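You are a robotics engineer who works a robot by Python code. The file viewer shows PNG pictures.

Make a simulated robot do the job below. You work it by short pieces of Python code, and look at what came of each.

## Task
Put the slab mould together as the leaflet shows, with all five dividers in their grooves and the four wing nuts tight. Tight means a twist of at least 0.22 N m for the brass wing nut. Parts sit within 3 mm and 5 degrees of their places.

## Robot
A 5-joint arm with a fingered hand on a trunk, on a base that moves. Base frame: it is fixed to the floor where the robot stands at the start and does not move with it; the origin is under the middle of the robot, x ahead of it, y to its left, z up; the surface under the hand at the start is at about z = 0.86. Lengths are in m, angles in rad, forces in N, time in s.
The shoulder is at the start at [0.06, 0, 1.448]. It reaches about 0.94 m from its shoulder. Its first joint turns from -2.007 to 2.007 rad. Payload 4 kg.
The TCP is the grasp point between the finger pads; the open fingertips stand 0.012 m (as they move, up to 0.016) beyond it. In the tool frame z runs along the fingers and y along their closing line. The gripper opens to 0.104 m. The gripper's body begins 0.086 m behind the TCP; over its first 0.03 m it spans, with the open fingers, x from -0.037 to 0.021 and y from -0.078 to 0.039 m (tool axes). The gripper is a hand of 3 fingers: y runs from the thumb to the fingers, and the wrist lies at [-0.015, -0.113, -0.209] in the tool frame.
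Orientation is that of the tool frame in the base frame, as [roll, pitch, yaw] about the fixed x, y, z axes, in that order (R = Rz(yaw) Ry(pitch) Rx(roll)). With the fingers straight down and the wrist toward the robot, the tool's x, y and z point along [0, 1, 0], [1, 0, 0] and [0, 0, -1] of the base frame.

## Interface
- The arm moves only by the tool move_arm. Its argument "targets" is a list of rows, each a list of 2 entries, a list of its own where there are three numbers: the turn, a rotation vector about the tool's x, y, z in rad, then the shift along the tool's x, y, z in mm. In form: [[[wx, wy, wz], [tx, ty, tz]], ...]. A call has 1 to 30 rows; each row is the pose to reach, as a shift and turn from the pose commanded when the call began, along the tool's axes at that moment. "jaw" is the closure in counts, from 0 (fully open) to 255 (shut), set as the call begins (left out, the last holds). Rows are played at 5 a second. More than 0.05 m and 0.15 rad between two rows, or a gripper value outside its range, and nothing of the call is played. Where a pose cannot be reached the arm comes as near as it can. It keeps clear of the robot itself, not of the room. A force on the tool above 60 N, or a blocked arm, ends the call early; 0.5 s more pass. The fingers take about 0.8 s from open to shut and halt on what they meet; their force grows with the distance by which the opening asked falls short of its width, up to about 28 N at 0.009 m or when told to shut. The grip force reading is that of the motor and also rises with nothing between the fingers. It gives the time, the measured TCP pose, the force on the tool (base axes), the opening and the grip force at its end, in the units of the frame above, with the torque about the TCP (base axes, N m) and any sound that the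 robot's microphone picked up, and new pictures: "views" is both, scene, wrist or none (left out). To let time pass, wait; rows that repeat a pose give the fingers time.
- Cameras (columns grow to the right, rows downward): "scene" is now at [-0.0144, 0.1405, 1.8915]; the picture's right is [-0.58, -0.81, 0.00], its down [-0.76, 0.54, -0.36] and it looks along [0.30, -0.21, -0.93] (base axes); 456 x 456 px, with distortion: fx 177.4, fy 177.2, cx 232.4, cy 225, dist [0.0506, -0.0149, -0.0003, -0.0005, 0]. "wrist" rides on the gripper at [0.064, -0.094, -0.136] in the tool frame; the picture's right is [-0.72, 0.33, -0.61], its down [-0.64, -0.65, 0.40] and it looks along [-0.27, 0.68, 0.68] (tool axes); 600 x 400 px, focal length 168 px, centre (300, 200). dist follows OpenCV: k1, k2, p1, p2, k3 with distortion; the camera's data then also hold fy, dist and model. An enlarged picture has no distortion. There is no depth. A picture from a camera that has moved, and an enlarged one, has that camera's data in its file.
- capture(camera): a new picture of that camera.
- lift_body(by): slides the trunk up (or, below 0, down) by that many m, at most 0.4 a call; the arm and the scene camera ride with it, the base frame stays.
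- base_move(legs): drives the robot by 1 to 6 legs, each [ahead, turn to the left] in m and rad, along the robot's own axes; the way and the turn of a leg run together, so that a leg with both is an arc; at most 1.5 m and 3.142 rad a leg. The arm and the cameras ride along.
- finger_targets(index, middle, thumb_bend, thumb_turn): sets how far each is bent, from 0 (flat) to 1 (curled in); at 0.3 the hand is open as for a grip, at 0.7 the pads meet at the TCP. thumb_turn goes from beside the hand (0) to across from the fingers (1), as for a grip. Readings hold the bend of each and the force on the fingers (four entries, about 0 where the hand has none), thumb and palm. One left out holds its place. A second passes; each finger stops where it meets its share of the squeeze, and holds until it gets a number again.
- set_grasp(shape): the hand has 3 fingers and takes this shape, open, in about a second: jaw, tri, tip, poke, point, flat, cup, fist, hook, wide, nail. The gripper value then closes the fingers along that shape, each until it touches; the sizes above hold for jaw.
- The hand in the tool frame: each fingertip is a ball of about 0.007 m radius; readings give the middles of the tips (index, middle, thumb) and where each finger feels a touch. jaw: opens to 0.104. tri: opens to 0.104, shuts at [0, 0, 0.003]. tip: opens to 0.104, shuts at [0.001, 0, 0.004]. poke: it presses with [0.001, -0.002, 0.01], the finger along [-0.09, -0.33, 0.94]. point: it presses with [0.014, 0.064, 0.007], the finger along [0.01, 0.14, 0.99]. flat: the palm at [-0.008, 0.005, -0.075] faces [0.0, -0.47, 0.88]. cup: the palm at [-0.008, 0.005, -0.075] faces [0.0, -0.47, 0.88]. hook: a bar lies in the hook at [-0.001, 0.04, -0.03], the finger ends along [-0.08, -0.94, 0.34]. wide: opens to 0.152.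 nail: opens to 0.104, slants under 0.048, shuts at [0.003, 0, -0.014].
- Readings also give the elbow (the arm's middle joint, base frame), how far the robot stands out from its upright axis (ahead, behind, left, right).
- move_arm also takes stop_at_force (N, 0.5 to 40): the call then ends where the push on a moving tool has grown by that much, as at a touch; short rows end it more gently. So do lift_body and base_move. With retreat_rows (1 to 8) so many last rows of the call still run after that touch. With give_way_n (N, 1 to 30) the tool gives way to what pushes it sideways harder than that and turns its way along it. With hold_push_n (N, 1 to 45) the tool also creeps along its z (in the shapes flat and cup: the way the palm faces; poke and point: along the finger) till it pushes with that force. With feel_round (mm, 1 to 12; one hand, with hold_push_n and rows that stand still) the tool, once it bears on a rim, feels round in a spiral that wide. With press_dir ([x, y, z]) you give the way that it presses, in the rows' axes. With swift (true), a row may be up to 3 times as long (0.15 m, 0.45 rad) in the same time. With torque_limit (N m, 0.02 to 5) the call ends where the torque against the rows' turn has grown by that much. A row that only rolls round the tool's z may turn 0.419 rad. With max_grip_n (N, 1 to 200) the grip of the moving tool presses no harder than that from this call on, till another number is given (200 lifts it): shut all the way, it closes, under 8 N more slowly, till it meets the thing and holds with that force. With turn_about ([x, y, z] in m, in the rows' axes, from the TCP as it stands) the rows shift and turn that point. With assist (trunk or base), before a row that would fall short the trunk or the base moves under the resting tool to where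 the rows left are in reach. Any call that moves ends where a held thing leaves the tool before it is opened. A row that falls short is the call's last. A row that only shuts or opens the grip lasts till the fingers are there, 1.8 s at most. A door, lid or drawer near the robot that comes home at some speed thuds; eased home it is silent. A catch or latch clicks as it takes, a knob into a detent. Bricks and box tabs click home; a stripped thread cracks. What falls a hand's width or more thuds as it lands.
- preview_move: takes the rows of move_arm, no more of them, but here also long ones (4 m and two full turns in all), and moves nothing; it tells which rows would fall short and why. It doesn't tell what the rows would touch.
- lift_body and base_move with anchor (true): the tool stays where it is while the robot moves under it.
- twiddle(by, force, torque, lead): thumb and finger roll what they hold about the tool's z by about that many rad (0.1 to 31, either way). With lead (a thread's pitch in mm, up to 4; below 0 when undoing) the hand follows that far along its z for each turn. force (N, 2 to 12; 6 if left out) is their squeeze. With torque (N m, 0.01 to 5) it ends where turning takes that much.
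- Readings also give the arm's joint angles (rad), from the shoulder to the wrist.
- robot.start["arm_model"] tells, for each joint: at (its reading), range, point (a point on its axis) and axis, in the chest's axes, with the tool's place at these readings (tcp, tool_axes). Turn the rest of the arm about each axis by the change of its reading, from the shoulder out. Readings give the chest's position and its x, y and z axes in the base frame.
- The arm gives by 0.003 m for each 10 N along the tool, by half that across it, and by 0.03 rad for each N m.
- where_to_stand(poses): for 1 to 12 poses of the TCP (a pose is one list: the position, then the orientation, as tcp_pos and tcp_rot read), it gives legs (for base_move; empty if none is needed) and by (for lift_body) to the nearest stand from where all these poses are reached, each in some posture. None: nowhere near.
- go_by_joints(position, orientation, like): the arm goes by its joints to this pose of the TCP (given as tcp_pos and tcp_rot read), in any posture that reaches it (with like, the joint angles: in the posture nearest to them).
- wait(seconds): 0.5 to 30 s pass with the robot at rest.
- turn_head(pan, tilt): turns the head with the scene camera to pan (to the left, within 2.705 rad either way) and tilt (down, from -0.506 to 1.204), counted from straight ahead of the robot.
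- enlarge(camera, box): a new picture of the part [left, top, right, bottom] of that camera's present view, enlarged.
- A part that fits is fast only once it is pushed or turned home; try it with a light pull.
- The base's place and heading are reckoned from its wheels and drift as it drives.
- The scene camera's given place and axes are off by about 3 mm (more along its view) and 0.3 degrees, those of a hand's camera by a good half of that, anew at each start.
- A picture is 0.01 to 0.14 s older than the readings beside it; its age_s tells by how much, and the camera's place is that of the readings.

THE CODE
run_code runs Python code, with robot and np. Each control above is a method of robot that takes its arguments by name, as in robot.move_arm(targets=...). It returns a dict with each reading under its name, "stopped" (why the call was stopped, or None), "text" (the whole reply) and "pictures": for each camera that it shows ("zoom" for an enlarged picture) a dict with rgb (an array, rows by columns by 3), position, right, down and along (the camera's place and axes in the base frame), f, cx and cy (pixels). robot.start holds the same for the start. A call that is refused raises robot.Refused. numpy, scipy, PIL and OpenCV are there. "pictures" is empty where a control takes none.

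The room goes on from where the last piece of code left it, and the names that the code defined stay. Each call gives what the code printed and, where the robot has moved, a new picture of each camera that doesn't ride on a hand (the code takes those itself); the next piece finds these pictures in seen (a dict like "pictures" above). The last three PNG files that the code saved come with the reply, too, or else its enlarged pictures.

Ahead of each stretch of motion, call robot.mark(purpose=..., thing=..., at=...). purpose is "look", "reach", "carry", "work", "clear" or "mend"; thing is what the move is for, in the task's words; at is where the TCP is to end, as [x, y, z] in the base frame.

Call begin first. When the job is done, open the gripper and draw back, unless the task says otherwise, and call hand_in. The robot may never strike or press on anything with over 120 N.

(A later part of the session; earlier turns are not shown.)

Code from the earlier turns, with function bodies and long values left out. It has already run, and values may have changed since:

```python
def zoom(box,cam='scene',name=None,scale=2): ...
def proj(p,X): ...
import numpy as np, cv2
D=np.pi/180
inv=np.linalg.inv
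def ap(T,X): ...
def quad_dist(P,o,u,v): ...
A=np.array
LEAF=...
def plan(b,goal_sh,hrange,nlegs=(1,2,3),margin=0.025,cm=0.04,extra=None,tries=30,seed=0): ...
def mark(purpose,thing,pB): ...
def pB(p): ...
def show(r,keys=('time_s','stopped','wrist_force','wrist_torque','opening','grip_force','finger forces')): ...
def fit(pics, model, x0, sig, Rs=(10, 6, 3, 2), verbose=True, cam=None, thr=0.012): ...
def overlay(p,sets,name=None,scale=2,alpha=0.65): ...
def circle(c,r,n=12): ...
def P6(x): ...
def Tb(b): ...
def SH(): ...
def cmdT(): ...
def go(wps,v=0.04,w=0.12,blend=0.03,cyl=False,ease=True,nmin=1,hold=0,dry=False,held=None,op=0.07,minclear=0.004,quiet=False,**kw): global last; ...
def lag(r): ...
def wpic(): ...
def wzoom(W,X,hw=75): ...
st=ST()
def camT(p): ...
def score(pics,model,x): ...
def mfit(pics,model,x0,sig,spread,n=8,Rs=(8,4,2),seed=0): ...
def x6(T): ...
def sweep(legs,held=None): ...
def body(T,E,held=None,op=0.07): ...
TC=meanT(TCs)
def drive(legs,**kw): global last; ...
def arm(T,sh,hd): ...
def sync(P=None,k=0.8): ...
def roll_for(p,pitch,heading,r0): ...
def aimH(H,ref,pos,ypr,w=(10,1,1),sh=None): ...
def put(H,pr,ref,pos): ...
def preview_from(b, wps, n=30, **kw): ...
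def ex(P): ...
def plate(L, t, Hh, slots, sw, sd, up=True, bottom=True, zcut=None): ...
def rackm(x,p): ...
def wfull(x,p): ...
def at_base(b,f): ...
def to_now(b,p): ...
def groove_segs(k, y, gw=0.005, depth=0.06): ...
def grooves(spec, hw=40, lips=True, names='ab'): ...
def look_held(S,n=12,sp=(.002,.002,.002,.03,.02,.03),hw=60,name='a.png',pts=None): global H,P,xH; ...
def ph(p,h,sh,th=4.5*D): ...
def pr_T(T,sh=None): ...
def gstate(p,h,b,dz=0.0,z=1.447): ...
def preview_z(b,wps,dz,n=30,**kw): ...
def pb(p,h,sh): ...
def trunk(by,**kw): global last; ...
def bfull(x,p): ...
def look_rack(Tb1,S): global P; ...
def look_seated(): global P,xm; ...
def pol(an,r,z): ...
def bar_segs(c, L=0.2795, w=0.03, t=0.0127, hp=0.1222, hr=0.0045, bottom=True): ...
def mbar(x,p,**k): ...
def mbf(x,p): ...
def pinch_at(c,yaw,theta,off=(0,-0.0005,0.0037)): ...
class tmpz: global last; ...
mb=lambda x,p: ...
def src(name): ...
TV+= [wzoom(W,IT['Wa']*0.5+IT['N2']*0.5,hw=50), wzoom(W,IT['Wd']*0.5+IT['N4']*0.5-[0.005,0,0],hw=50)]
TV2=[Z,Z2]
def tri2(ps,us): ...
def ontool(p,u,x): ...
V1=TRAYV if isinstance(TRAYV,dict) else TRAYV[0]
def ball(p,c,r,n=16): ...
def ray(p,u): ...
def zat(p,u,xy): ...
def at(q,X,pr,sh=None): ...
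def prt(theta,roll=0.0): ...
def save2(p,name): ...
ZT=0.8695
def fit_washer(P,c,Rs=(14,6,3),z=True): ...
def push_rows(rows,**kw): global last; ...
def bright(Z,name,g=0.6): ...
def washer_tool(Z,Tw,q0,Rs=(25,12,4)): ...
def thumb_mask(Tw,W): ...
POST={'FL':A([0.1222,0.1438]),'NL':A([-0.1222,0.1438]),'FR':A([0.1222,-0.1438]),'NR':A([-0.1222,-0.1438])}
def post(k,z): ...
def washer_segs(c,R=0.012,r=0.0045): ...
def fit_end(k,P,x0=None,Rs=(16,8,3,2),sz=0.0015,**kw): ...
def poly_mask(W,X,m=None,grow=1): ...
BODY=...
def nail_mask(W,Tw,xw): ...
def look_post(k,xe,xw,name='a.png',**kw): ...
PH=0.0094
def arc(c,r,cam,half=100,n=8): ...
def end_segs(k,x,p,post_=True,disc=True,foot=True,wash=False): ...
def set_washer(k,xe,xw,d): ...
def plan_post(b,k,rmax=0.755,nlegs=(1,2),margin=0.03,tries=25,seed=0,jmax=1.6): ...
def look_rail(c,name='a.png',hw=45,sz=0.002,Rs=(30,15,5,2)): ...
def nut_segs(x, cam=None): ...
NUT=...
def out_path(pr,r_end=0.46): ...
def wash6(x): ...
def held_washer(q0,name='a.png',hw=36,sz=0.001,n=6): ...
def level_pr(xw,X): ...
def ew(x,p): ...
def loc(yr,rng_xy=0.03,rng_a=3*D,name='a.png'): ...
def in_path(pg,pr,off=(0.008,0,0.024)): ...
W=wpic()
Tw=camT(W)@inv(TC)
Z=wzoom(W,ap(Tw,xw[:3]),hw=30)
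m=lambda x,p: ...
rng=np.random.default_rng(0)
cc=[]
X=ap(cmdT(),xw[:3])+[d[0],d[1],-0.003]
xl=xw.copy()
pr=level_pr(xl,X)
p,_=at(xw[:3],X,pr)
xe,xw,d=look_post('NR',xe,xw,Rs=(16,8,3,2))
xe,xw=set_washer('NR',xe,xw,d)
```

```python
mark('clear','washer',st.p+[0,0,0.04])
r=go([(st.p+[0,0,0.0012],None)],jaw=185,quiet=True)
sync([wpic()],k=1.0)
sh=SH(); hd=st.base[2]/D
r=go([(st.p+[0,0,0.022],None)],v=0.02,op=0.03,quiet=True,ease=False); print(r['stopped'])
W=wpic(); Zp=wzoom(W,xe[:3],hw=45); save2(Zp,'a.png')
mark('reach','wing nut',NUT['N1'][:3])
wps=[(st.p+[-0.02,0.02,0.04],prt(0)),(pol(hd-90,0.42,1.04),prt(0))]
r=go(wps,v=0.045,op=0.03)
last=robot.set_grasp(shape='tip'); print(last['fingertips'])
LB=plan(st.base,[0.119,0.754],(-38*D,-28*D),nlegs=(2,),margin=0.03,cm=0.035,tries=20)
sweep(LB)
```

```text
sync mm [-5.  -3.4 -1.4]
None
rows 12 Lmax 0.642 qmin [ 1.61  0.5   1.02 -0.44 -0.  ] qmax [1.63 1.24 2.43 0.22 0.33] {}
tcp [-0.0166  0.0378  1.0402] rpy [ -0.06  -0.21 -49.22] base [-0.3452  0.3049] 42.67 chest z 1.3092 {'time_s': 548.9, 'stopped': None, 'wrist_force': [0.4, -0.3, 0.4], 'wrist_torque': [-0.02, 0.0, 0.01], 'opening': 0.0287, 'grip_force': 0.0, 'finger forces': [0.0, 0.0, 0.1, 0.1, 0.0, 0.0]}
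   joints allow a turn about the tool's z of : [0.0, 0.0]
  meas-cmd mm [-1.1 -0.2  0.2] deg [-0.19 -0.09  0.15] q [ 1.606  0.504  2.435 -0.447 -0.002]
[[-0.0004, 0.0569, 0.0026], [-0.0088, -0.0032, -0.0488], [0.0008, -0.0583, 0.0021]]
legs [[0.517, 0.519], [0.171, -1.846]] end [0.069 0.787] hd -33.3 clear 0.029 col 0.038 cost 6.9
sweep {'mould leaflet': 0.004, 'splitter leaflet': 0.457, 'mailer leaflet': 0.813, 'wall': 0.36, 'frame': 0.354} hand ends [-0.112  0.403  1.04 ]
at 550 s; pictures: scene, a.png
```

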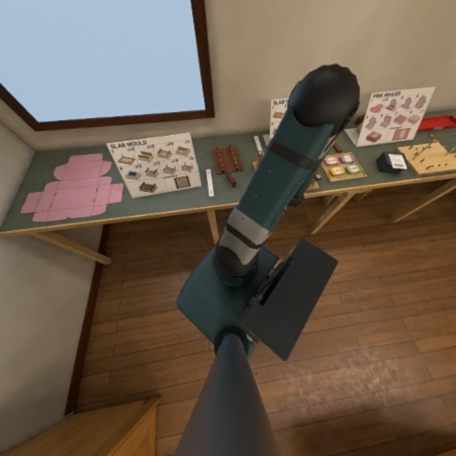

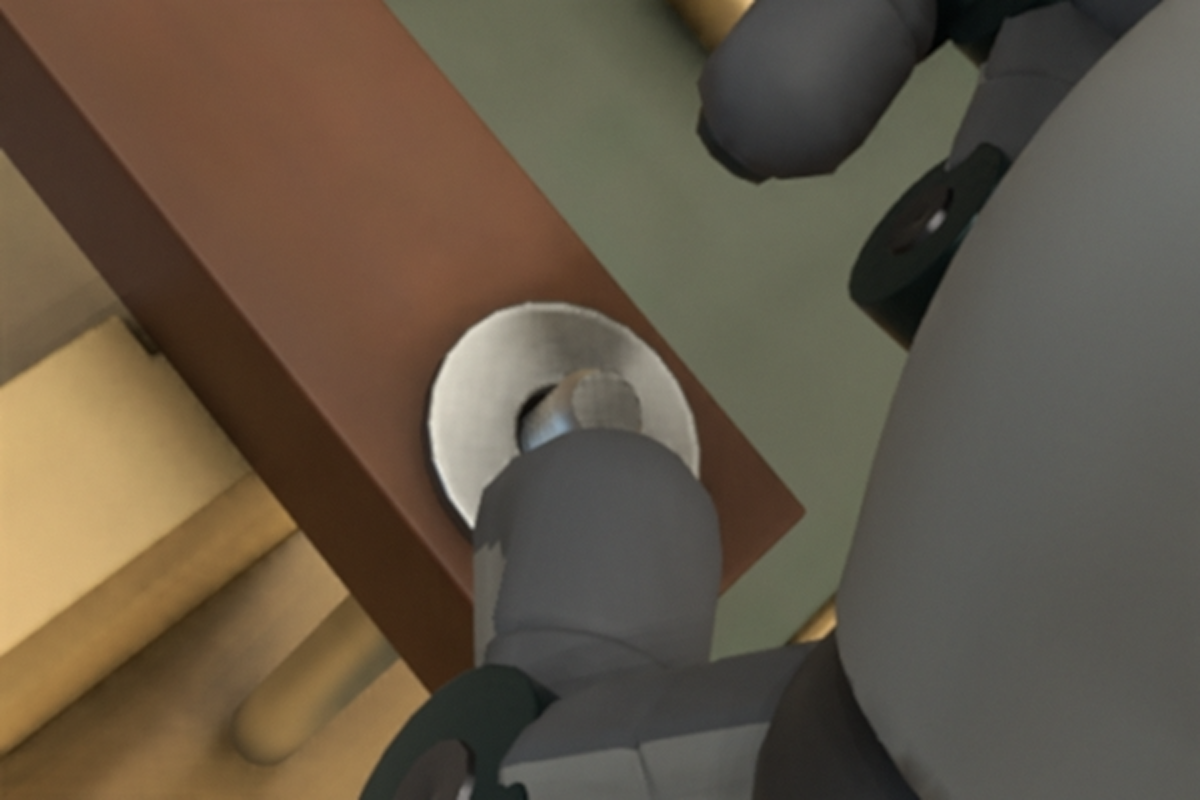

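```python
def hand_extra(op=0.104,m=0.04):
    Trel=inv(Tb(st.base))@cmdT(); q,E,L=arm(cmdT(),SH(),st.base[2]); P_,r_=body(cmdT(),None,None,op); Pl=ap(inv(Tb(st.base)),P_); v=LEAF['mould leaflet']
    return lambda P:A([(quad_dist(ap(Tb(b),Pl),*v)-r_).min()-m for b in P[1:]])
LB=plan(st.base,[0.119,0.754],(-38*D,-25*D),nlegs=(2,),margin=0.03,cm=0.035,tries=12,extra=hand_extra())
sweep(LB)
```

```text
legs [[0.449, 0.675], [0.269, -2.002]] end [0.069 0.787] hd -33.3 clear 0.030 col 0.038 cost 7.1
sweep {'mould leaflet': 0.054, 'splitter leaflet': 0.466, 'mailer leaflet': 0.813, 'wall': 0.421, 'frame': 0.415} hand ends [-0.112  0.403  1.04 ]
at 550 s; pictures: none, as the robot has not moved
```

```python
r=drive(LB)
S=loc((-0.3,0.9),name=None)
u=proj(S,A([0.63,0.755,0.87])); print(u); Z=pB(zoom([int(u[0])-30,int(u[1])-30,int(u[0])+30,int(u[1])+30]))
overlay(Z,[np.vstack([nut_segs(NUT[k],Z['position']) for k in NUT])],'a.png',alpha=0.5)
```

```text
odometry minus plan mm [-6.5 -4. ] deg -1.12
tcp [-0.1101  0.4047  1.0383] rpy [   0.     -0.09 -125.39] base [0.0689 0.787 ] -33.33 chest z 1.3105 {'time_s': 557.4, 'stopped': None, 'wrist_force': [0.6, 0.3, 0.3], 'opening': 0.0998, 'grip_force': 0.0}
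   cut short : leg 2
fit [0.0029 0.0012 0.008 ] sd [0.0001 0.0001 0.0002] n 407 inl 256 med 0.56
  seen offset mm [2.9 1.2] deg 0.46
[0.0659 0.7858] -33.79 [0.1158 0.7524 1.3105] clear [0.03]
[130.7129 272.8392]
at 557 s; pictures: scene, a.png
```

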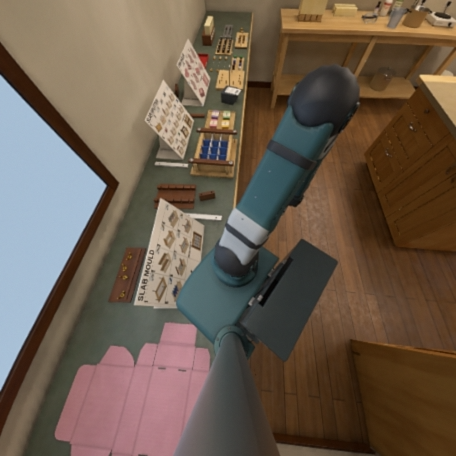

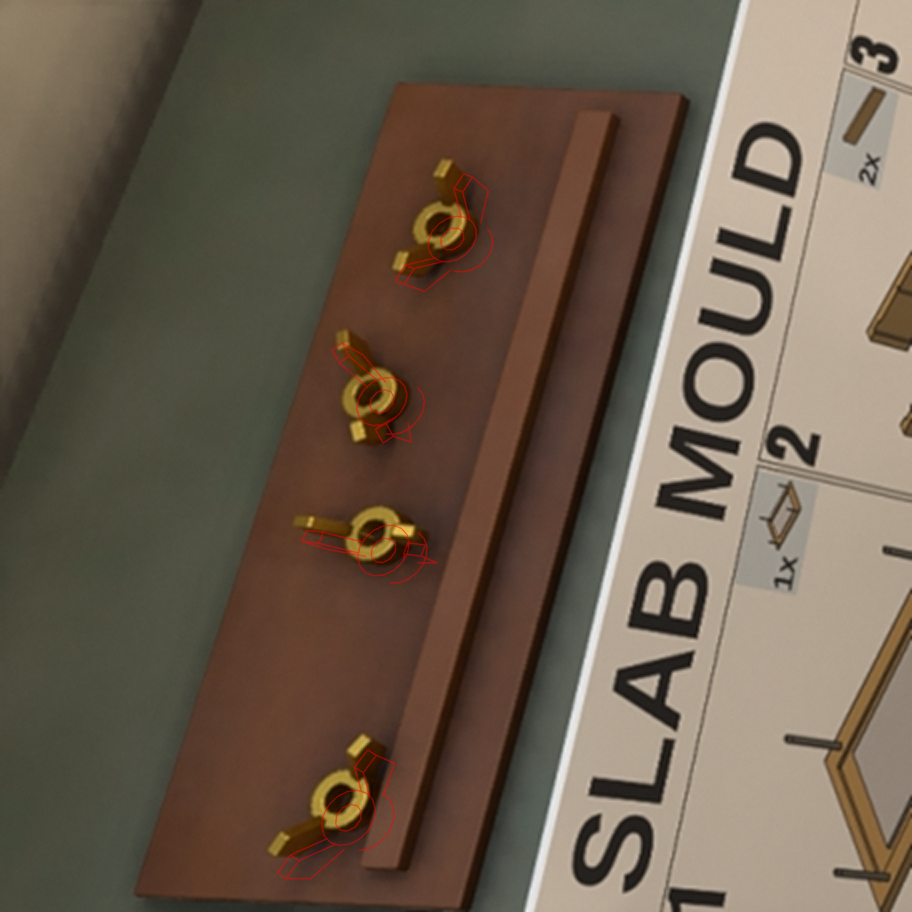

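```python
sh=SH()
qt=A([0.002,-0.001,0.0035])
c1=NUT['N1'][:3]+[0.003,-0.003,0.0085]
pg,pr=at(qt,c1,prt(1.5))
wps=[(pol(-85,0.45,1.04),prt(0)),(pol(-58,0.55,1.04),pr),(pol(-38,0.58,1.02),pr),(pol(-20,0.555,0.97),pr),(pg+[0,-0.008,0.055],pr),(pg+[0,0,0.028],pr)]
r=go(wps,v=0.045,cyl=True,op=0.03,blend=0.02,jaw=186)
print(last['fingertips'])
W=wpic(); Tw=camT(W)@inv(TC); Z=wzoom(W,c1+[0,0.012,0],hw=54)
overlay(Z,[np.vstack([nut_segs(NUT[k]+[0.003,-0.003,0,0],Z['position']) for k in ('N1','N2')]),np.vstack([ball(Z,ap(Tw,q),0.007) for q in last['fingertips']])],'a.png',alpha=0.4)
```

```text
rows 26 Lmax 0.467 qmin [-0.42  0.51  1.89 -0.45 -0.  ] qmax [ 1.56  1.03  2.42 -0.2   0.  ] {'mould leaflet': 0.027, 'wall': 0.062, 'frame': 0.061}
tcp [0.6546 0.6754 0.9074] rpy [ 0.   -1.29 -9.94] base [0.0657 0.7863] -33.79 chest z 1.3105 {'time_s': 563.0, 'stopped': None, 'wrist_force': [0.7, 0.2, -0.5], 'wrist_torque': [-0.01, 0.0, 0.01], 'opening': 0.0254, 'grip_force': 0.2, 'finger forces': [0.1, 0.0, 0.0, 0.1, 0.0, 0.1]}
   joints allow a turn about the tool's z of : [0.0, 0.0]
  meas-cmd mm [ 1.4  2.6 -2.1] deg [0.04 0.2  0.07] q [-0.417  1.031  1.887 -0.447  0.   ]
[[0.0001, 0.0212, 0.0045], [-0.0088, -0.0032, -0.0488], [-0.0004, -0.0221, 0.0032]]
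at 563 s; pictures: scene, a.png
```

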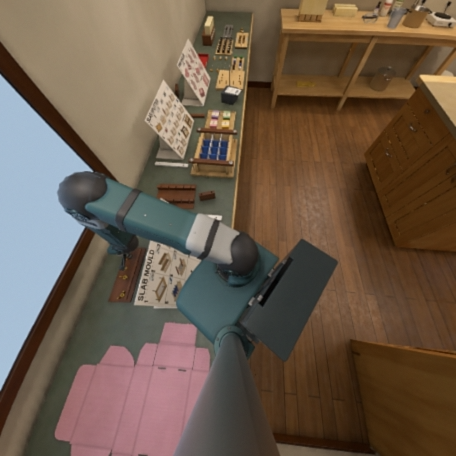

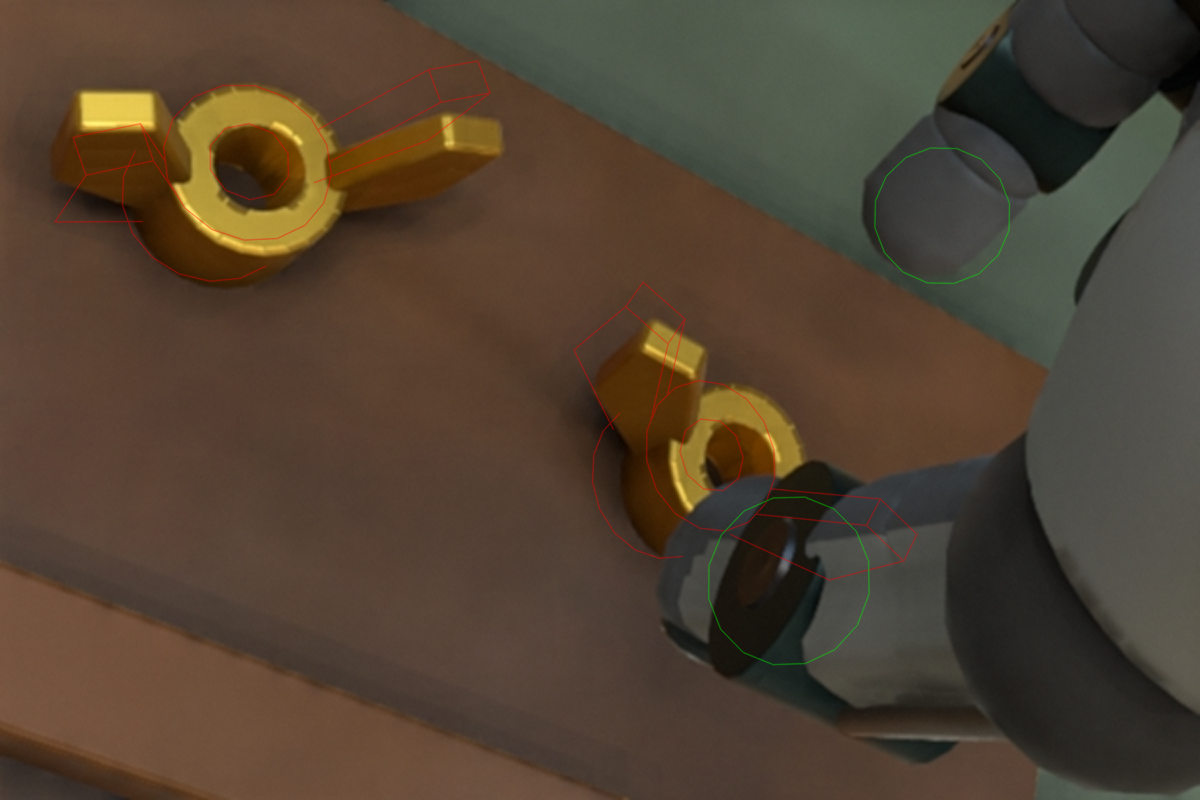

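```python
ND=A([0.008,0.0082,0.01,0.0039,0.0017, 0.0072,0.0139,0.0219,0.0192,0.0219,0.0185,0.0105,0.0038])
def nut_local(c,d,bore=True):
    Rt,Rb,Hh,rb,t,r0,r1,z1,r2,z2,r3,z3,z4=d
    S=[circle([0,0,Hh],Rt,16),arc(A([0,0,0.0]),Rb,c,80)]+([circle([0,0,Hh],rb,10)] if bore else []); s=np.sign(c[1])
    o=A([[r0,Hh],[r1,z1],[r2,z2],[r3,z3],[Rb,z4]])
    for e in (1,-1):
        f=lambda i,y:[e*o[i,0],y,o[i,1]]
        L=[[f(i,s*t),f(i+1,s*t)] for i in range(4)]+[[f(1,-s*t),f(2,-s*t)],[f(1,t),f(1,-t)],[f(2,t),f(2,-t)]]
        if (e*c[0]-r0)*(z1-Hh)<(c[2]-Hh)*(r1-r0): L.append([f(0,-s*t),f(1,-s*t)])
        S.append(A(L))
    return np.vstack(S)
def nutT(x): return P6(np.r_[x[:4],x[4:6] if len(x)>4 else [0,0]])
def nut_segs(x,cam=None,d=None):
    T=nutT(x); return ap(T,nut_local(ap(inv(T),cam),ND if d is None else d))
Z['mask']=None
obs=[(Z,A([0.658,0.7295,ZT,-61*D])),(TV2[0],A([0.6237,0.8554,ZT,66*D])),(TV2[0],A([0.6407,0.7783,ZT,0*D])),(V1,A([0.6576,0.7324,ZT,-46*D])),(TV[0],A([0.6234,0.8557,ZT,66*D]))]
xs=[mfit([p],lambda x,p:nut_segs(x,p['position']),x0,[.002,.002,.001,.1],[.0007,.0007,0,.04],n=6,Rs=(12,6,3)) for p,x0 in obs]
pics=[dict(p,idx=i) for i,(p,_) in enumerate(obs)]
mj=lambda x,p:nut_segs(x[13+4*p['idx']:17+4*p['idx']],p['position'],x[:13])
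x=fit(pics,mj,np.r_[ND,np.concatenate(xs)],[.0005]*13+[.002,.002,.0007,.05]*5,(5,3,2,2),verbose=False); print((x[:13]*1000).round(1)); print(x[13:].reshape(-1,4).round(4))
overlay(Z,[mj(x,pics[0])],'a.png',alpha=0.4); overlay(V1,[mj(x,pics[3])],'b.png',alpha=0.4); overlay(TV2[0],[mj(x,pics[1]),mj(x,pics[2])],'c.png',alpha=0.4)
xj=x
```

```text
scores [24, 23, 23, 23, 23, 17]
fit [ 0.6562  0.7286  0.8702 -1.0617] sd [0.0003 0.0001 0.0006 0.0048] n 62 inl 35 med 0.81
scores [20, 20, 20, 20, 20, 20]
fit [0.6239 0.8556 0.8695 1.1042] sd [0.0003 0.0002 0.0008 0.0088] n 55 inl 28 med 1.00
scores [20, 20, 20, 20, 20, 20]
fit [ 0.6406  0.7784  0.8692 -0.0479] sd [0.0003 0.0006 0.0008 0.0107] n 53 inl 32 med 0.71
scores [25, 24, 24, 24, 24, 24]
fit [ 0.6587  0.732   0.8697 -0.6116] sd [0.0008 0.0011 0.0006 0.022 ] n 57 inl 33 med 0.70
scores [20, 20, 20, 20, 20, 20]
fit [0.6227 0.8562 0.8695 1.1051] sd [0.0002 0.0002 0.0009 0.008 ] n 51 inl 32 med 0.89
[ 8.3  8.2  9.9  4.3  1.7  6.9 13.3 21.8 18.9 21.3 18.2 10.3  3.3]
[[ 0.6564  0.7284  0.8702 -1.0672]
 [ 0.6239  0.8554  0.8693  1.1046]
 [ 0.6407  0.7784  0.8692 -0.0256]
 [ 0.6587  0.7319  0.8696 -0.6094]
 [ 0.6228  0.8563  0.8695  1.1063]]
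at 563 s; pictures: a.png, b.png, c.png
```

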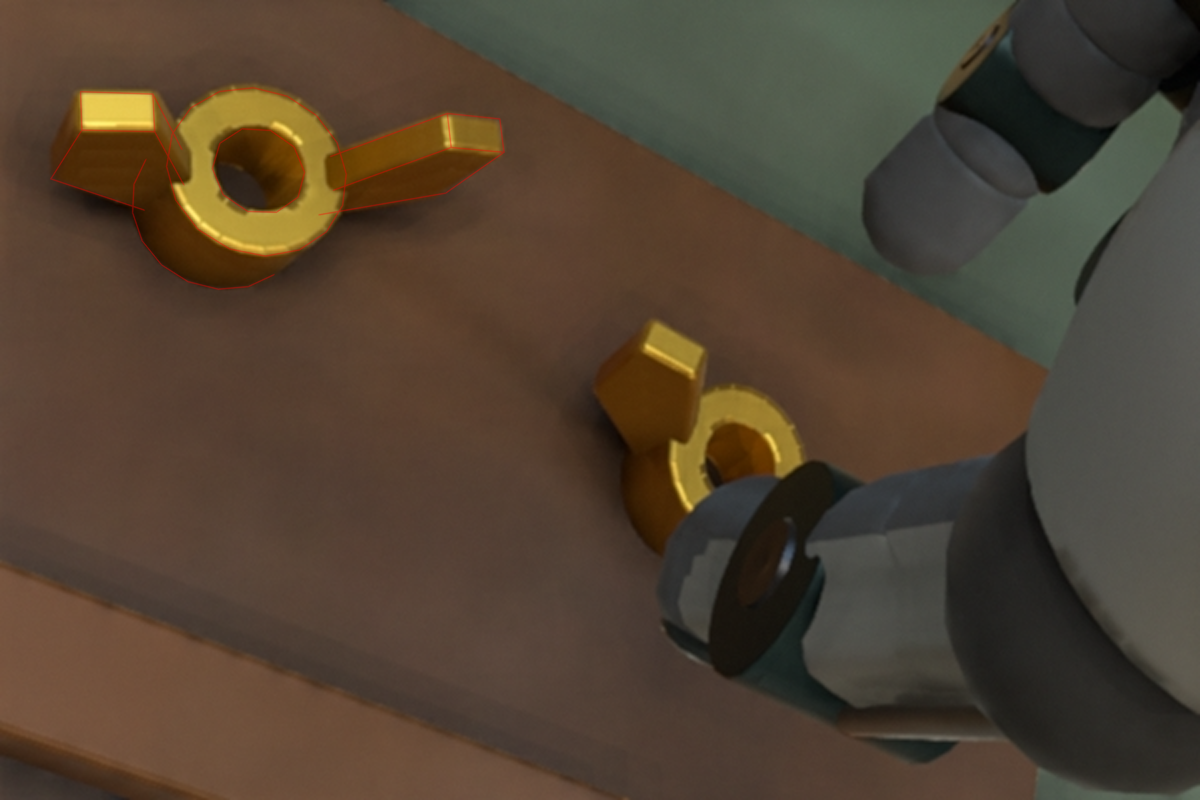

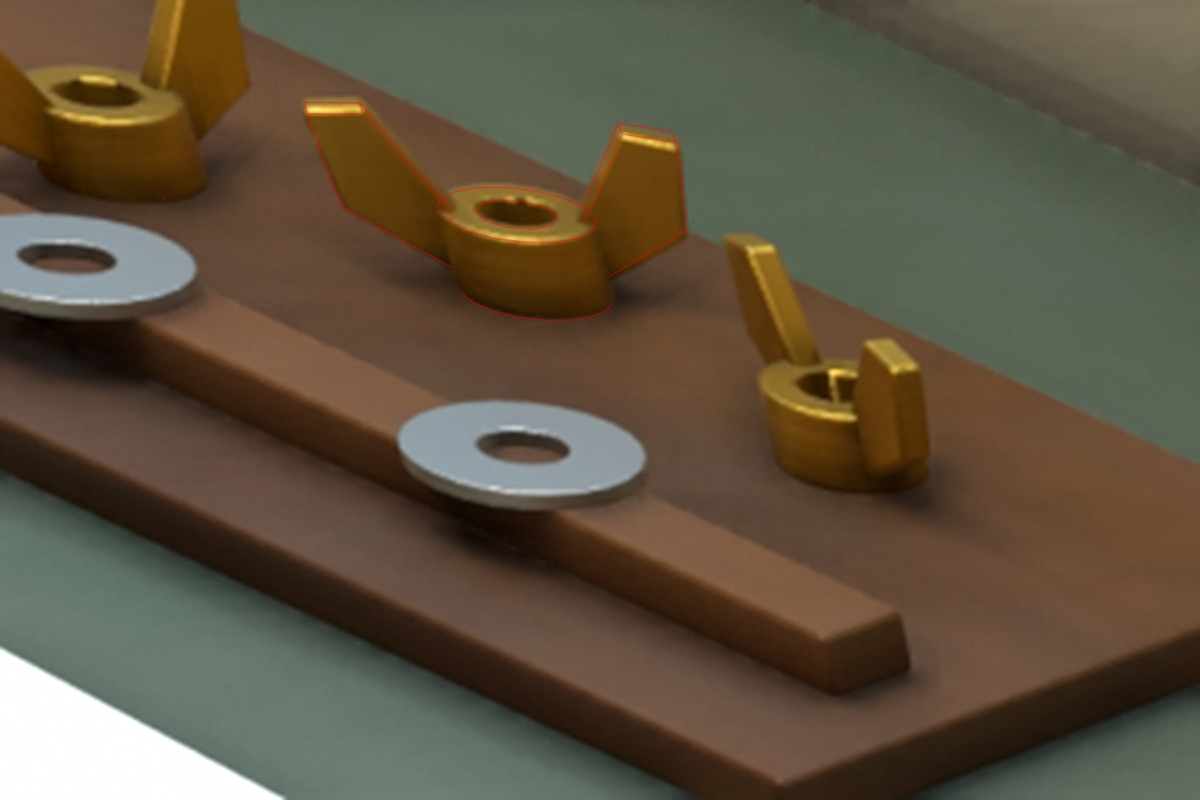

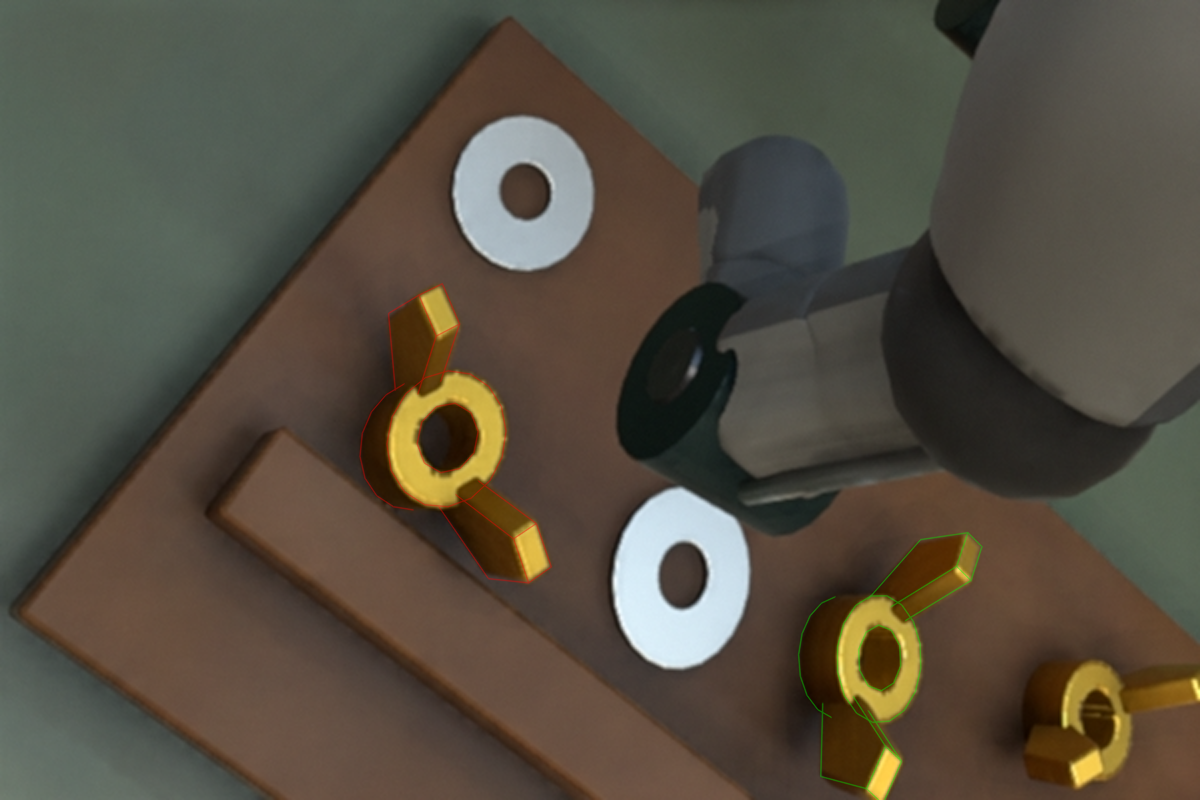

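```python
ND=xj[:13].copy(); ND[0]=ND[1]=0.00825; ND[2]=0.01
def zmask(Z,polys,base=None):
    m=np.zeros((400,600),np.uint8) if base is None else base.copy()
    for pl in polys:
        u=(A(pl,float)/2-[Z['cx'],Z['cy']])/Z['f']*168.2+[300,200]; cv2.fillPoly(m,[np.round((u-0.5)*16).astype(np.int32)],1,shift=4)
    return m
MH25=zmask(Z,[[(655,610),(665,540),(700,490),(770,468),(815,452),(865,475),(990,450),(1020,430),(1050,300),(1200,100),(1200,800),(900,800),(700,690)],[(855,200),(930,100),(1010,0),(1200,0),(1200,130),(1060,200),(950,285),(880,270)]],BODY)
Z['mask']=MH25
NUT['N2']=xj[13:17].copy()
NUT['N1']=mfit([Z],lambda x,p:nut_segs(x,p['position']),A([0.6525,0.6735,0.8702,78*D]),[.002,.002,.0005,.1],[.001,.001,0,.05],n=8,Rs=(14,6,3))
overlay(Z,[nut_segs(NUT['N1'],Z['position'])],'b.png',alpha=0.4)
st.p=Tw[:3,3].copy()
qt=A([0.0018,-0.001,0.004])
pg,pr=at(qt,NUT['N1'][:3]+[0,0,0.0085],prt(1.5))
r=go([(pg+[0,0,0.016],pr),(pg,pr)],v=0.007,op=0.026,blend=0.003)
print(last['fingertips'])
W=wpic(); Tw=camT(W)@inv(TC); Z=wzoom(W,ap(Tw,qt),hw=42); Z['mask']=MH25
x=mfit([Z],lambda x,p:nut_segs(x,p['position']),NUT['N1'],[.002,.002,.001,.05],[.001,.001,0,.03],n=6,Rs=(14,6,3)); print(ap(inv(Tw),x[:3]+[0,0,0.0085]))
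overlay(Z,[nut_segs(x,Z['position'])],'a.png',alpha=0.4)
```

```text
scores [17, 17, 17, 17, 17, 17, 17, 13]
fit [0.6527 0.6721 0.8702 1.4891] sd [0.0003 0.0002 0.0005 0.0112] n 33 inl 25 med 0.52
rows 6 Lmax 0.479 qmin [-0.42  1.04  1.84 -0.48 -0.  ] qmax [-0.41  1.1   1.89 -0.45  0.  ] {'mould leaflet': 0.023, 'wall': 0.062, 'frame': 0.077}
tcp [0.6538 0.6721 0.8811] rpy [ -0.06  -1.29 -10.  ] base [0.0658 0.7862] -33.79 chest z 1.3105 {'time_s': 564.5, 'stopped': None, 'wrist_force': [0.2, 0.1, -0.8], 'wrist_torque': [0.01, 0.0, 0.05], 'opening': 0.0254, 'grip_force': 0.0, 'finger forces': [0.0, 0.0, 0.1, 0.0, 0.0, 0.1]}
   joints allow a turn about the tool's z of : [0.0, 0.0]
  meas-cmd mm [ 0.5  2.  -1.6] deg [-0.02  0.21  0.29] q [-0.412  1.105  1.843 -0.475 -0.003]
[[0.0001, 0.0212, 0.0045], [-0.0088, -0.0032, -0.0488], [-0.0004, -0.0221, 0.0032]]
scores [20, 20, 19, 18, 11, 10]
fit [0.6529 0.6743 0.8707 1.4873] sd [0.0004 0.0003 0.0006 0.0059] n 55 inl 30 med 0.89
[ 0.0019 -0.0021  0.0026]
at 565 s; pictures: scene, b.png, a.png
```

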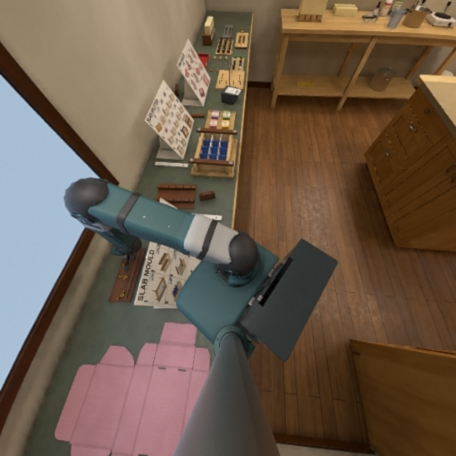

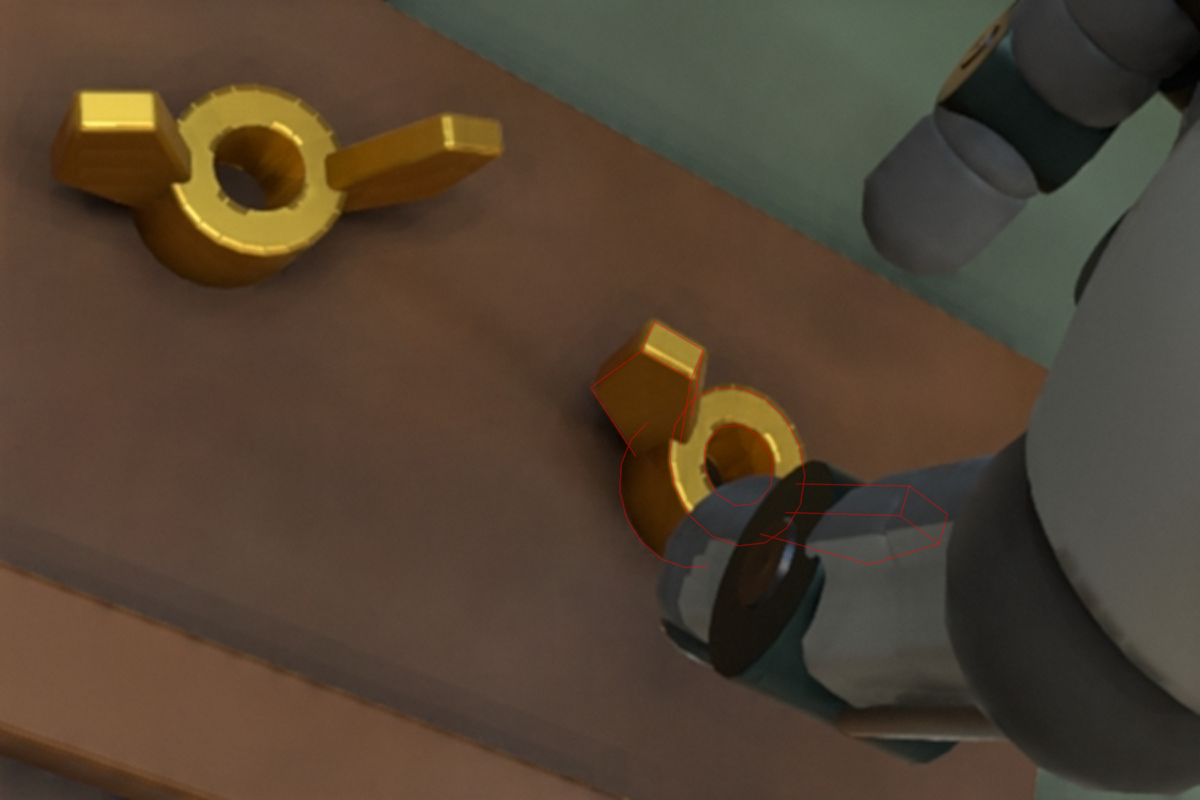

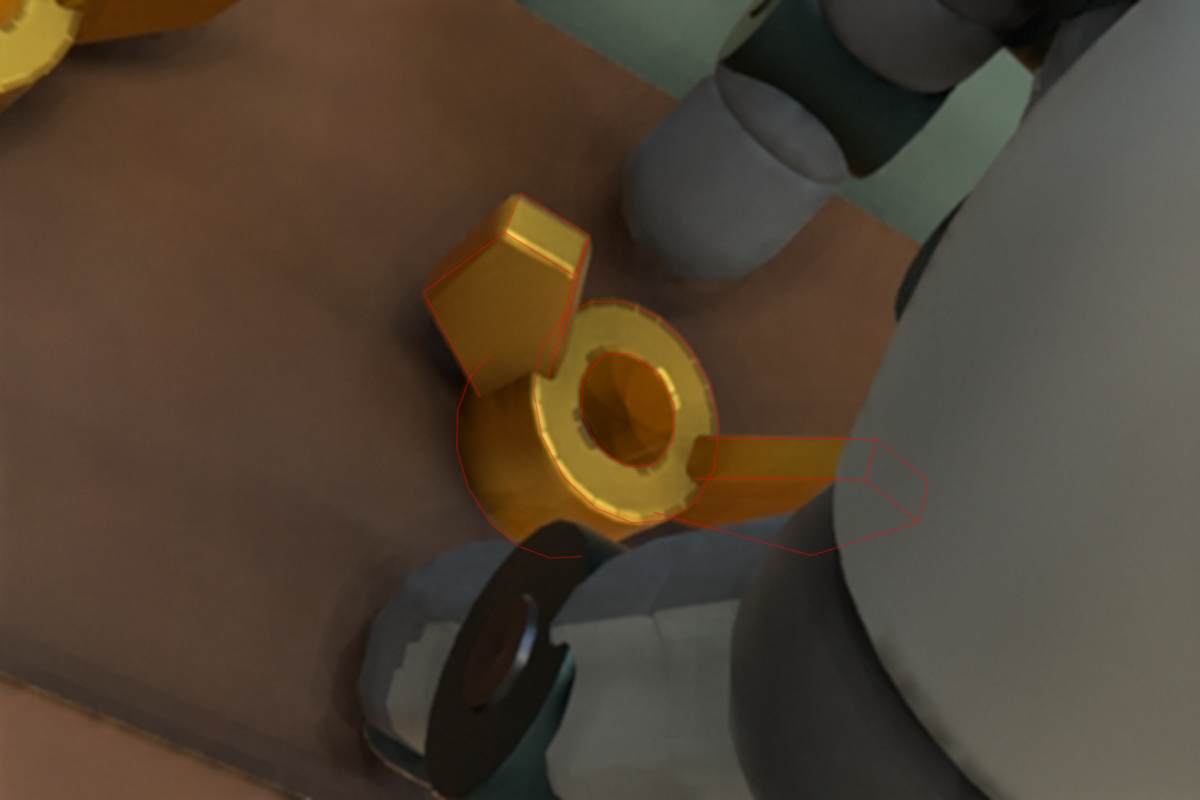

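```python
r=go([(st.p+cmdT()[:3,:3]@A([0,-0.0008,0]),None)],jaw=255,max_grip_n=7,quiet=True); show(r)
mark('carry','wing nut',post('NL',0.10))
r=go([(st.p+[0,0,0.04],None)],v=0.012,op=0.026)
print(last['fingertips'])
Hn=inv(Tw)@nutT(x)
W=wpic(); Tw=camT(W)@inv(TC); Z=wzoom(W,ap(Tw,qt),hw=42); save2(Z,'a.png')
```

```text
tcp [0.6526 0.6728 0.8813] rpy [ -0.06  -1.29 -10.  ] base [0.0658 0.7862] -33.79 chest z 1.3105 {'time_s': 565.8, 'stopped': None, 'wrist_force': [-0.2, 0.4, -0.5], 'wrist_torque': [-0.04, 0.0, 0.0], 'opening': 0.01, 'grip_force': 3.0, 'finger forces': [5.5, 0.0, 0.1, 0.0, 5.7, 0.0]}
   touch : [[-0.0017, 0.0079, 0.0039], None, [-0.0016, -0.0079, 0.0036]]
   joints allow a turn about the tool's z of : [0.0, 0.0]
rows 5 Lmax 0.476 qmin [-0.41  0.99  1.86 -0.48  0.  ] qmax [-0.41  1.09  1.91 -0.44  0.  ] {'mould leaflet': 0.024, 'wall': 0.064, 'frame': 0.07}
tcp [0.6517 0.6714 0.9233] rpy [ -0.17  -1.29 -10.  ] base [0.0657 0.7862] -33.79 chest z 1.3105 {'time_s': 567.2, 'stopped': None, 'wrist_force': [0.1, 0.9, -0.4], 'wrist_torque': [0.0, 0.01, -0.02], 'opening': 0.0087, 'grip_force': 3.0, 'finger forces': [3.6, 0.0, 0.0, 0.0, 3.8, 0.1]}
   touch : [[-0.0017, 0.0077, 0.0041], None, [-0.002, -0.0079, 0.0031]]
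   joints allow a turn about the tool's z of : [0.0, 0.0]
  meas-cmd mm [-0.7  1.1  0.6] deg [-0.13  0.23  0.29] q [-0.412  0.99   1.915 -0.433 -0.005]
[[0.0, 0.012, 0.0051], [-0.0085, -0.0034, -0.0547], [0.0003, -0.0137, 0.0027]]
at 567 s; pictures: scene, a.png
```

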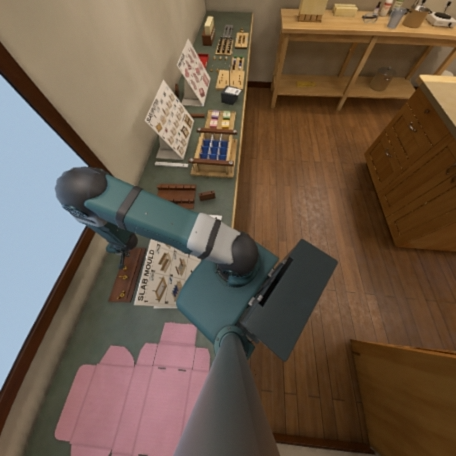

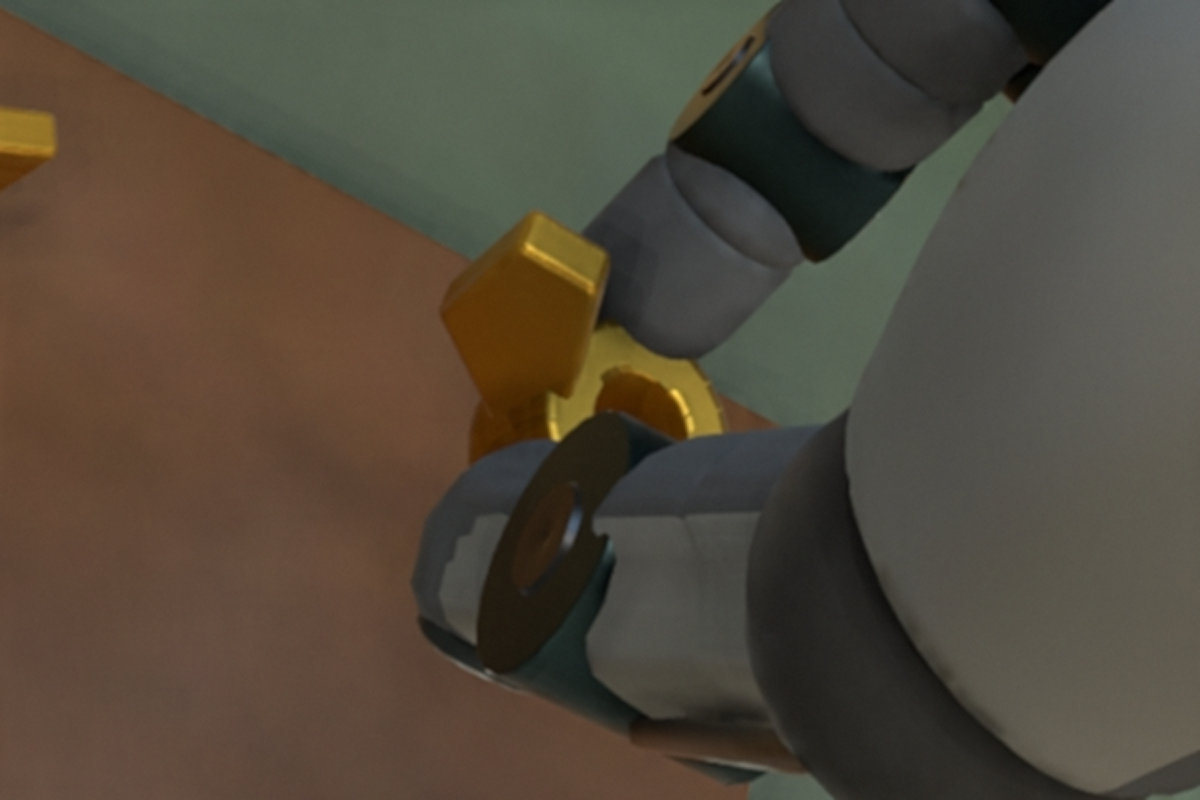

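```python
MH10=zmask(Z,[[(405,585),(425,510),(465,462),(520,436),(560,436),(600,405),(640,412),(675,438),(820,418),(845,400),(900,240),(1110,0),(1200,0),(1200,800),(740,800),(415,635)],[(612,245),(660,150),(770,0),(1110,0),(820,270),(700,362),(660,358),(606,318)]],BODY)
def held_nut(Hn,mask=None,name='a.png',n=10,sig=(.0015,.0015,.001,.08,.04,.04),sp=(.0007,.0007,.0003,.03,.02,.02),hw=36):
    W=wpic(); Tw=camT(W)@inv(TC); Z=wzoom(W,ap(Tw@Hn,[0,0,0.012]),hw=hw); Z['mask']=MH10 if mask is None else mask
    m=lambda x,p:nut_segs(x,p['position']); x0=x6(Tw@Hn); rng=np.random.default_rng(0); c=[]
    for i in range(n):
        x=fit([Z],m,x0+(i>0)*rng.normal(size=6)*A(sp),sig,(10,4,2),verbose=False); c.append((score([Z],m,x),x))
    c.sort(key=lambda t:-t[0]); x=np.mean([t[1] for t in c if t[0]>c[0][0]*0.9],0); H2=inv(Tw)@nutT(x)
    print('nut',[int(t[0]) for t in c[:5]],'foot in hand',(H2[:3,3]*1000).round(1),'axis',(-H2[:3,2]).round(3),'hd %.0f tilt'%(x[3]/D),(x[4:]/D).round(1))
    if name: overlay(Z,[m(x,Z)],name,alpha=0.35)
    return H2,W,Tw
Hn[:3,3]+=[-0.001,0.0008,0]
Hn,W,Tw=held_nut(Hn)
```

```text
nut [14, 14, 14, 14, 13] foot in hand [ 0.5 -2.9 11.2] axis [ 0.003 -0.045  0.999] hd 85 tilt [1.2 0. ]
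at 567 s; pictures: a.png
```

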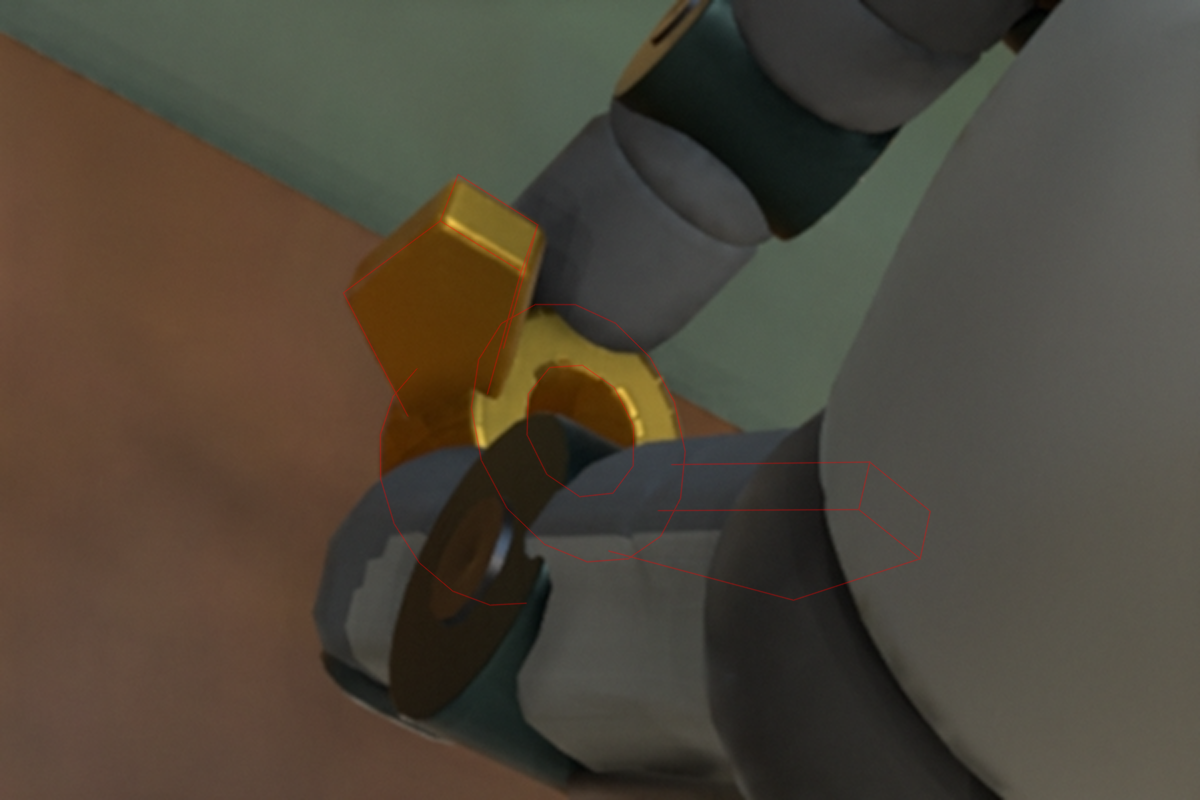

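```python
sh=SH()
pa,pra=at(Hn[:3,3],post('NL',0.0948+0.030),prt(2.0))
wps=[(A([st.p[0],st.p[1]-0.02,0.97]),pra),(pol(-24,0.56,1.01),pra),(pol(-42,0.59,1.04),pra),(pol(-65,0.65,1.05),pra),(pa+[0.01,0.01,0.025],pra),(pa,pra)]
r=go(wps,v=0.04,cyl=True,op=0.02,max_grip_n=9)
def endw(k,x,p,vis=True):
    S=end_segs(k,x[:7],p,vis,vis,wash=True); c=A([x[0]+x[7],x[1]+x[8],x[2]-x[6]+0.0018])
    return np.vstack([S,circle(c,0.012,24),arc(c-[0,0,0.0018],0.012,p['position'],70)])
def nut_mask(W,Tw,Hn,base):
    T=Tw@Hn; m=poly_mask(W,ap(T,np.vstack([circle([0,0,z],0.0085)[:,0] for z in (0,0.01)])),base,grow=0)
    for e in (1,-1): m=poly_mask(W,ap(T,A([[e*a,t,b] for a,b in ((0.007,0.01),(0.0133,0.022),(0.019,0.022),(0.0185,0.01),(0.008,0.003)) for t in (-0.002,0.002)])),m,grow=0)
    return m
def look_nut_post(k,x0,Hn,sig,name='a.png',Rs=(24,12,6,3,2),vis=True):
    Hn,W,Tw=held_nut(Hn,name=None); s=np.sign(POST[k][0])
    Zp=wzoom(W,x0[:3]-[0,0,0.004],hw=45); Zq=wzoom(W,x0[:3]+[-s*0.06,0,-0.015],hw=75); Zp['mask']=Zq['mask']=nut_mask(W,Tw,Hn,MH10)
    x=fit([Zp,Zq],lambda x,p:endw(k,x,p,vis),x0,sig,Rs); d=x[:3]-(Tw@Hn)[:3,3]
    overlay(Zp,[endw(k,x,Zp),nut_segs(x6(Tw@Hn),Zp['position'])],name,alpha=0.35); print('post - nut foot mm',(d*1000).round(1)); return x,Hn,d
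SIGP=[.005,.005,.0015,.02,.0003,.0003,.0003,.0004,.0004]
xe,Hn,d=look_nut_post('NL',A([*post('NL',0.0948),0,0.0004,0.0007,PH,0,0]),Hn,SIGP)
```

```text
rows 24 Lmax 0.578 qmin [-0.4   0.75  1.4  -0.42 -0.  ] qmax [0.89 1.01 1.97 0.05 0.  ] {'mould leaflet': 0.036, 'wall': 0.065, 'frame': 0.06}
tcp [0.1933 0.0649 1.0141] rpy [  0.06  -1.7  -85.  ] base [0.0657 0.7859] -33.79 chest z 1.3105 {'time_s': 572.4, 'stopped': None, 'wrist_force': [-0.1, 0.6, 0.0], 'wrist_torque': [-0.01, 0.02, -0.01], 'opening': 0.0104, 'grip_force': 4.1, 'finger forces': [3.8, 0.1, 0.0, 0.0, 4.1, 0.0]}
   touch : [[-0.0011, 0.0077, 0.003], None, [-0.0011, -0.0079, 0.0023]]
   joints allow a turn about the tool's z of : [0.0, 0.0]
  meas-cmd mm [-0.2  0.1  0. ] deg [ 0.31 -0.03 -0.2 ] q [0.89  1.009 1.405 0.052 0.002]
<string>:46: RuntimeWarning: invalid value encountered in sqrt
Traceback (most recent call last):
  File "code239", line 18, in <module>
    xe,Hn,d=look_nut_post('NL',A([*post('NL',0.0948),0,0.0004,0.0007,PH,0,0]),Hn,SIGP)
            ~~~~~~~~~~~~~^^^^^^^^^^^^^^^^^^^^^^^^^^^^^^^^^^^^^^^^^^^^^^^^^^^^^^^^^^^^^
  File "code239", line 13, in look_nut_post
    Hn,W,Tw=held_nut(Hn,name=None); s=np.sign(POST[k][0])
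            ~~~~~~~~^^^^^^^^^^^^^^
  File "code238", line 6, in held_nut
    x=fit([Z],m,x0+(i>0)*rng.normal(size=6)*A(sp),sig,(10,4,2),verbose=False); c.append((score([Z],m,x),x))
numpy.linalg.LinAlgError: Singular matrix
at 572 s; pictures: scene, 1548_zoom.png
```

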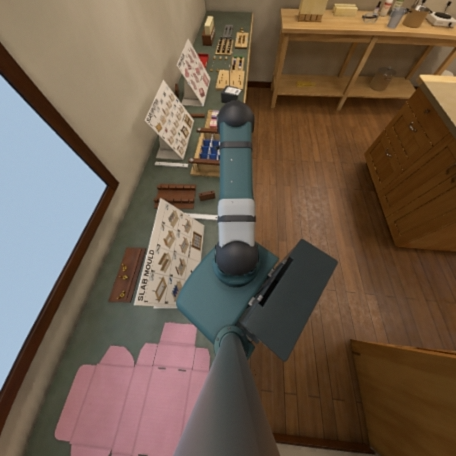

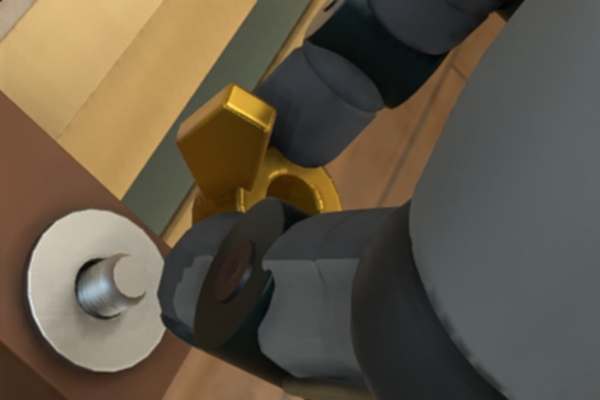

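```python
def held_nut(Hn,mask=None,name='a.png',n=10,sig=(.0015,.0015,.001,.08,.04,.04),sp=(.0007,.0007,.0003,.03,.02,.02),hw=36):
    W=wpic(); Tw=camT(W)@inv(TC); Z=wzoom(W,ap(Tw@Hn,[0,0,0.012]),hw=hw); Z['mask']=MH10 if mask is None else mask
    Sl=nut_local(ap(inv(Tw@Hn),Z['position']),ND); m=lambda x,p:ap(nutT(x),Sl); x0=x6(Tw@Hn); rng=np.random.default_rng(0); c=[]
    for i in range(n):
        x=fit([Z],m,x0+(i>0)*rng.normal(size=6)*A(sp),sig,(10,4,2),verbose=False); c.append((score([Z],m,x),x))
    c.sort(key=lambda t:-t[0]); x=np.mean([t[1] for t in c if t[0]>c[0][0]*0.9],0); H2=inv(Tw)@nutT(x)
    print('nut',[int(t[0]) for t in c[:5]],'foot in hand',(H2[:3,3]*1000).round(1),'axis',(-H2[:3,2]).round(3),'hd %.0f tilt'%(x[3]/D),(x[4:]/D).round(1))
    if name: overlay(Z,[m(x,Z)],name,alpha=0.35)
    return H2,W,Tw
xe,Hn,d=look_nut_post('NL',A([*post('NL',0.0948),0,0.0004,0.0007,PH,0,0]),Hn,SIGP)
```

```text
nut [18, 17, 17, 16, 16] foot in hand [ 0.5 -2.6 11. ] axis [ 0.022 -0.031  0.999] hd 12 tilt [-0.1 -1.3]
fit [ 0.1924  0.0658  0.9726 -0.0118  0.0003  0.0006  0.0095  0.0005  0.0002] sd [0.0001 0.0002 0.0003 0.0005 0.0001 0.0002 0.0002 0.0001 0.0002] n 257 inl 246 med 0.20
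post - nut foot mm [ -0.1  -2.4 -30.4]
at 572 s; pictures: a.png
```

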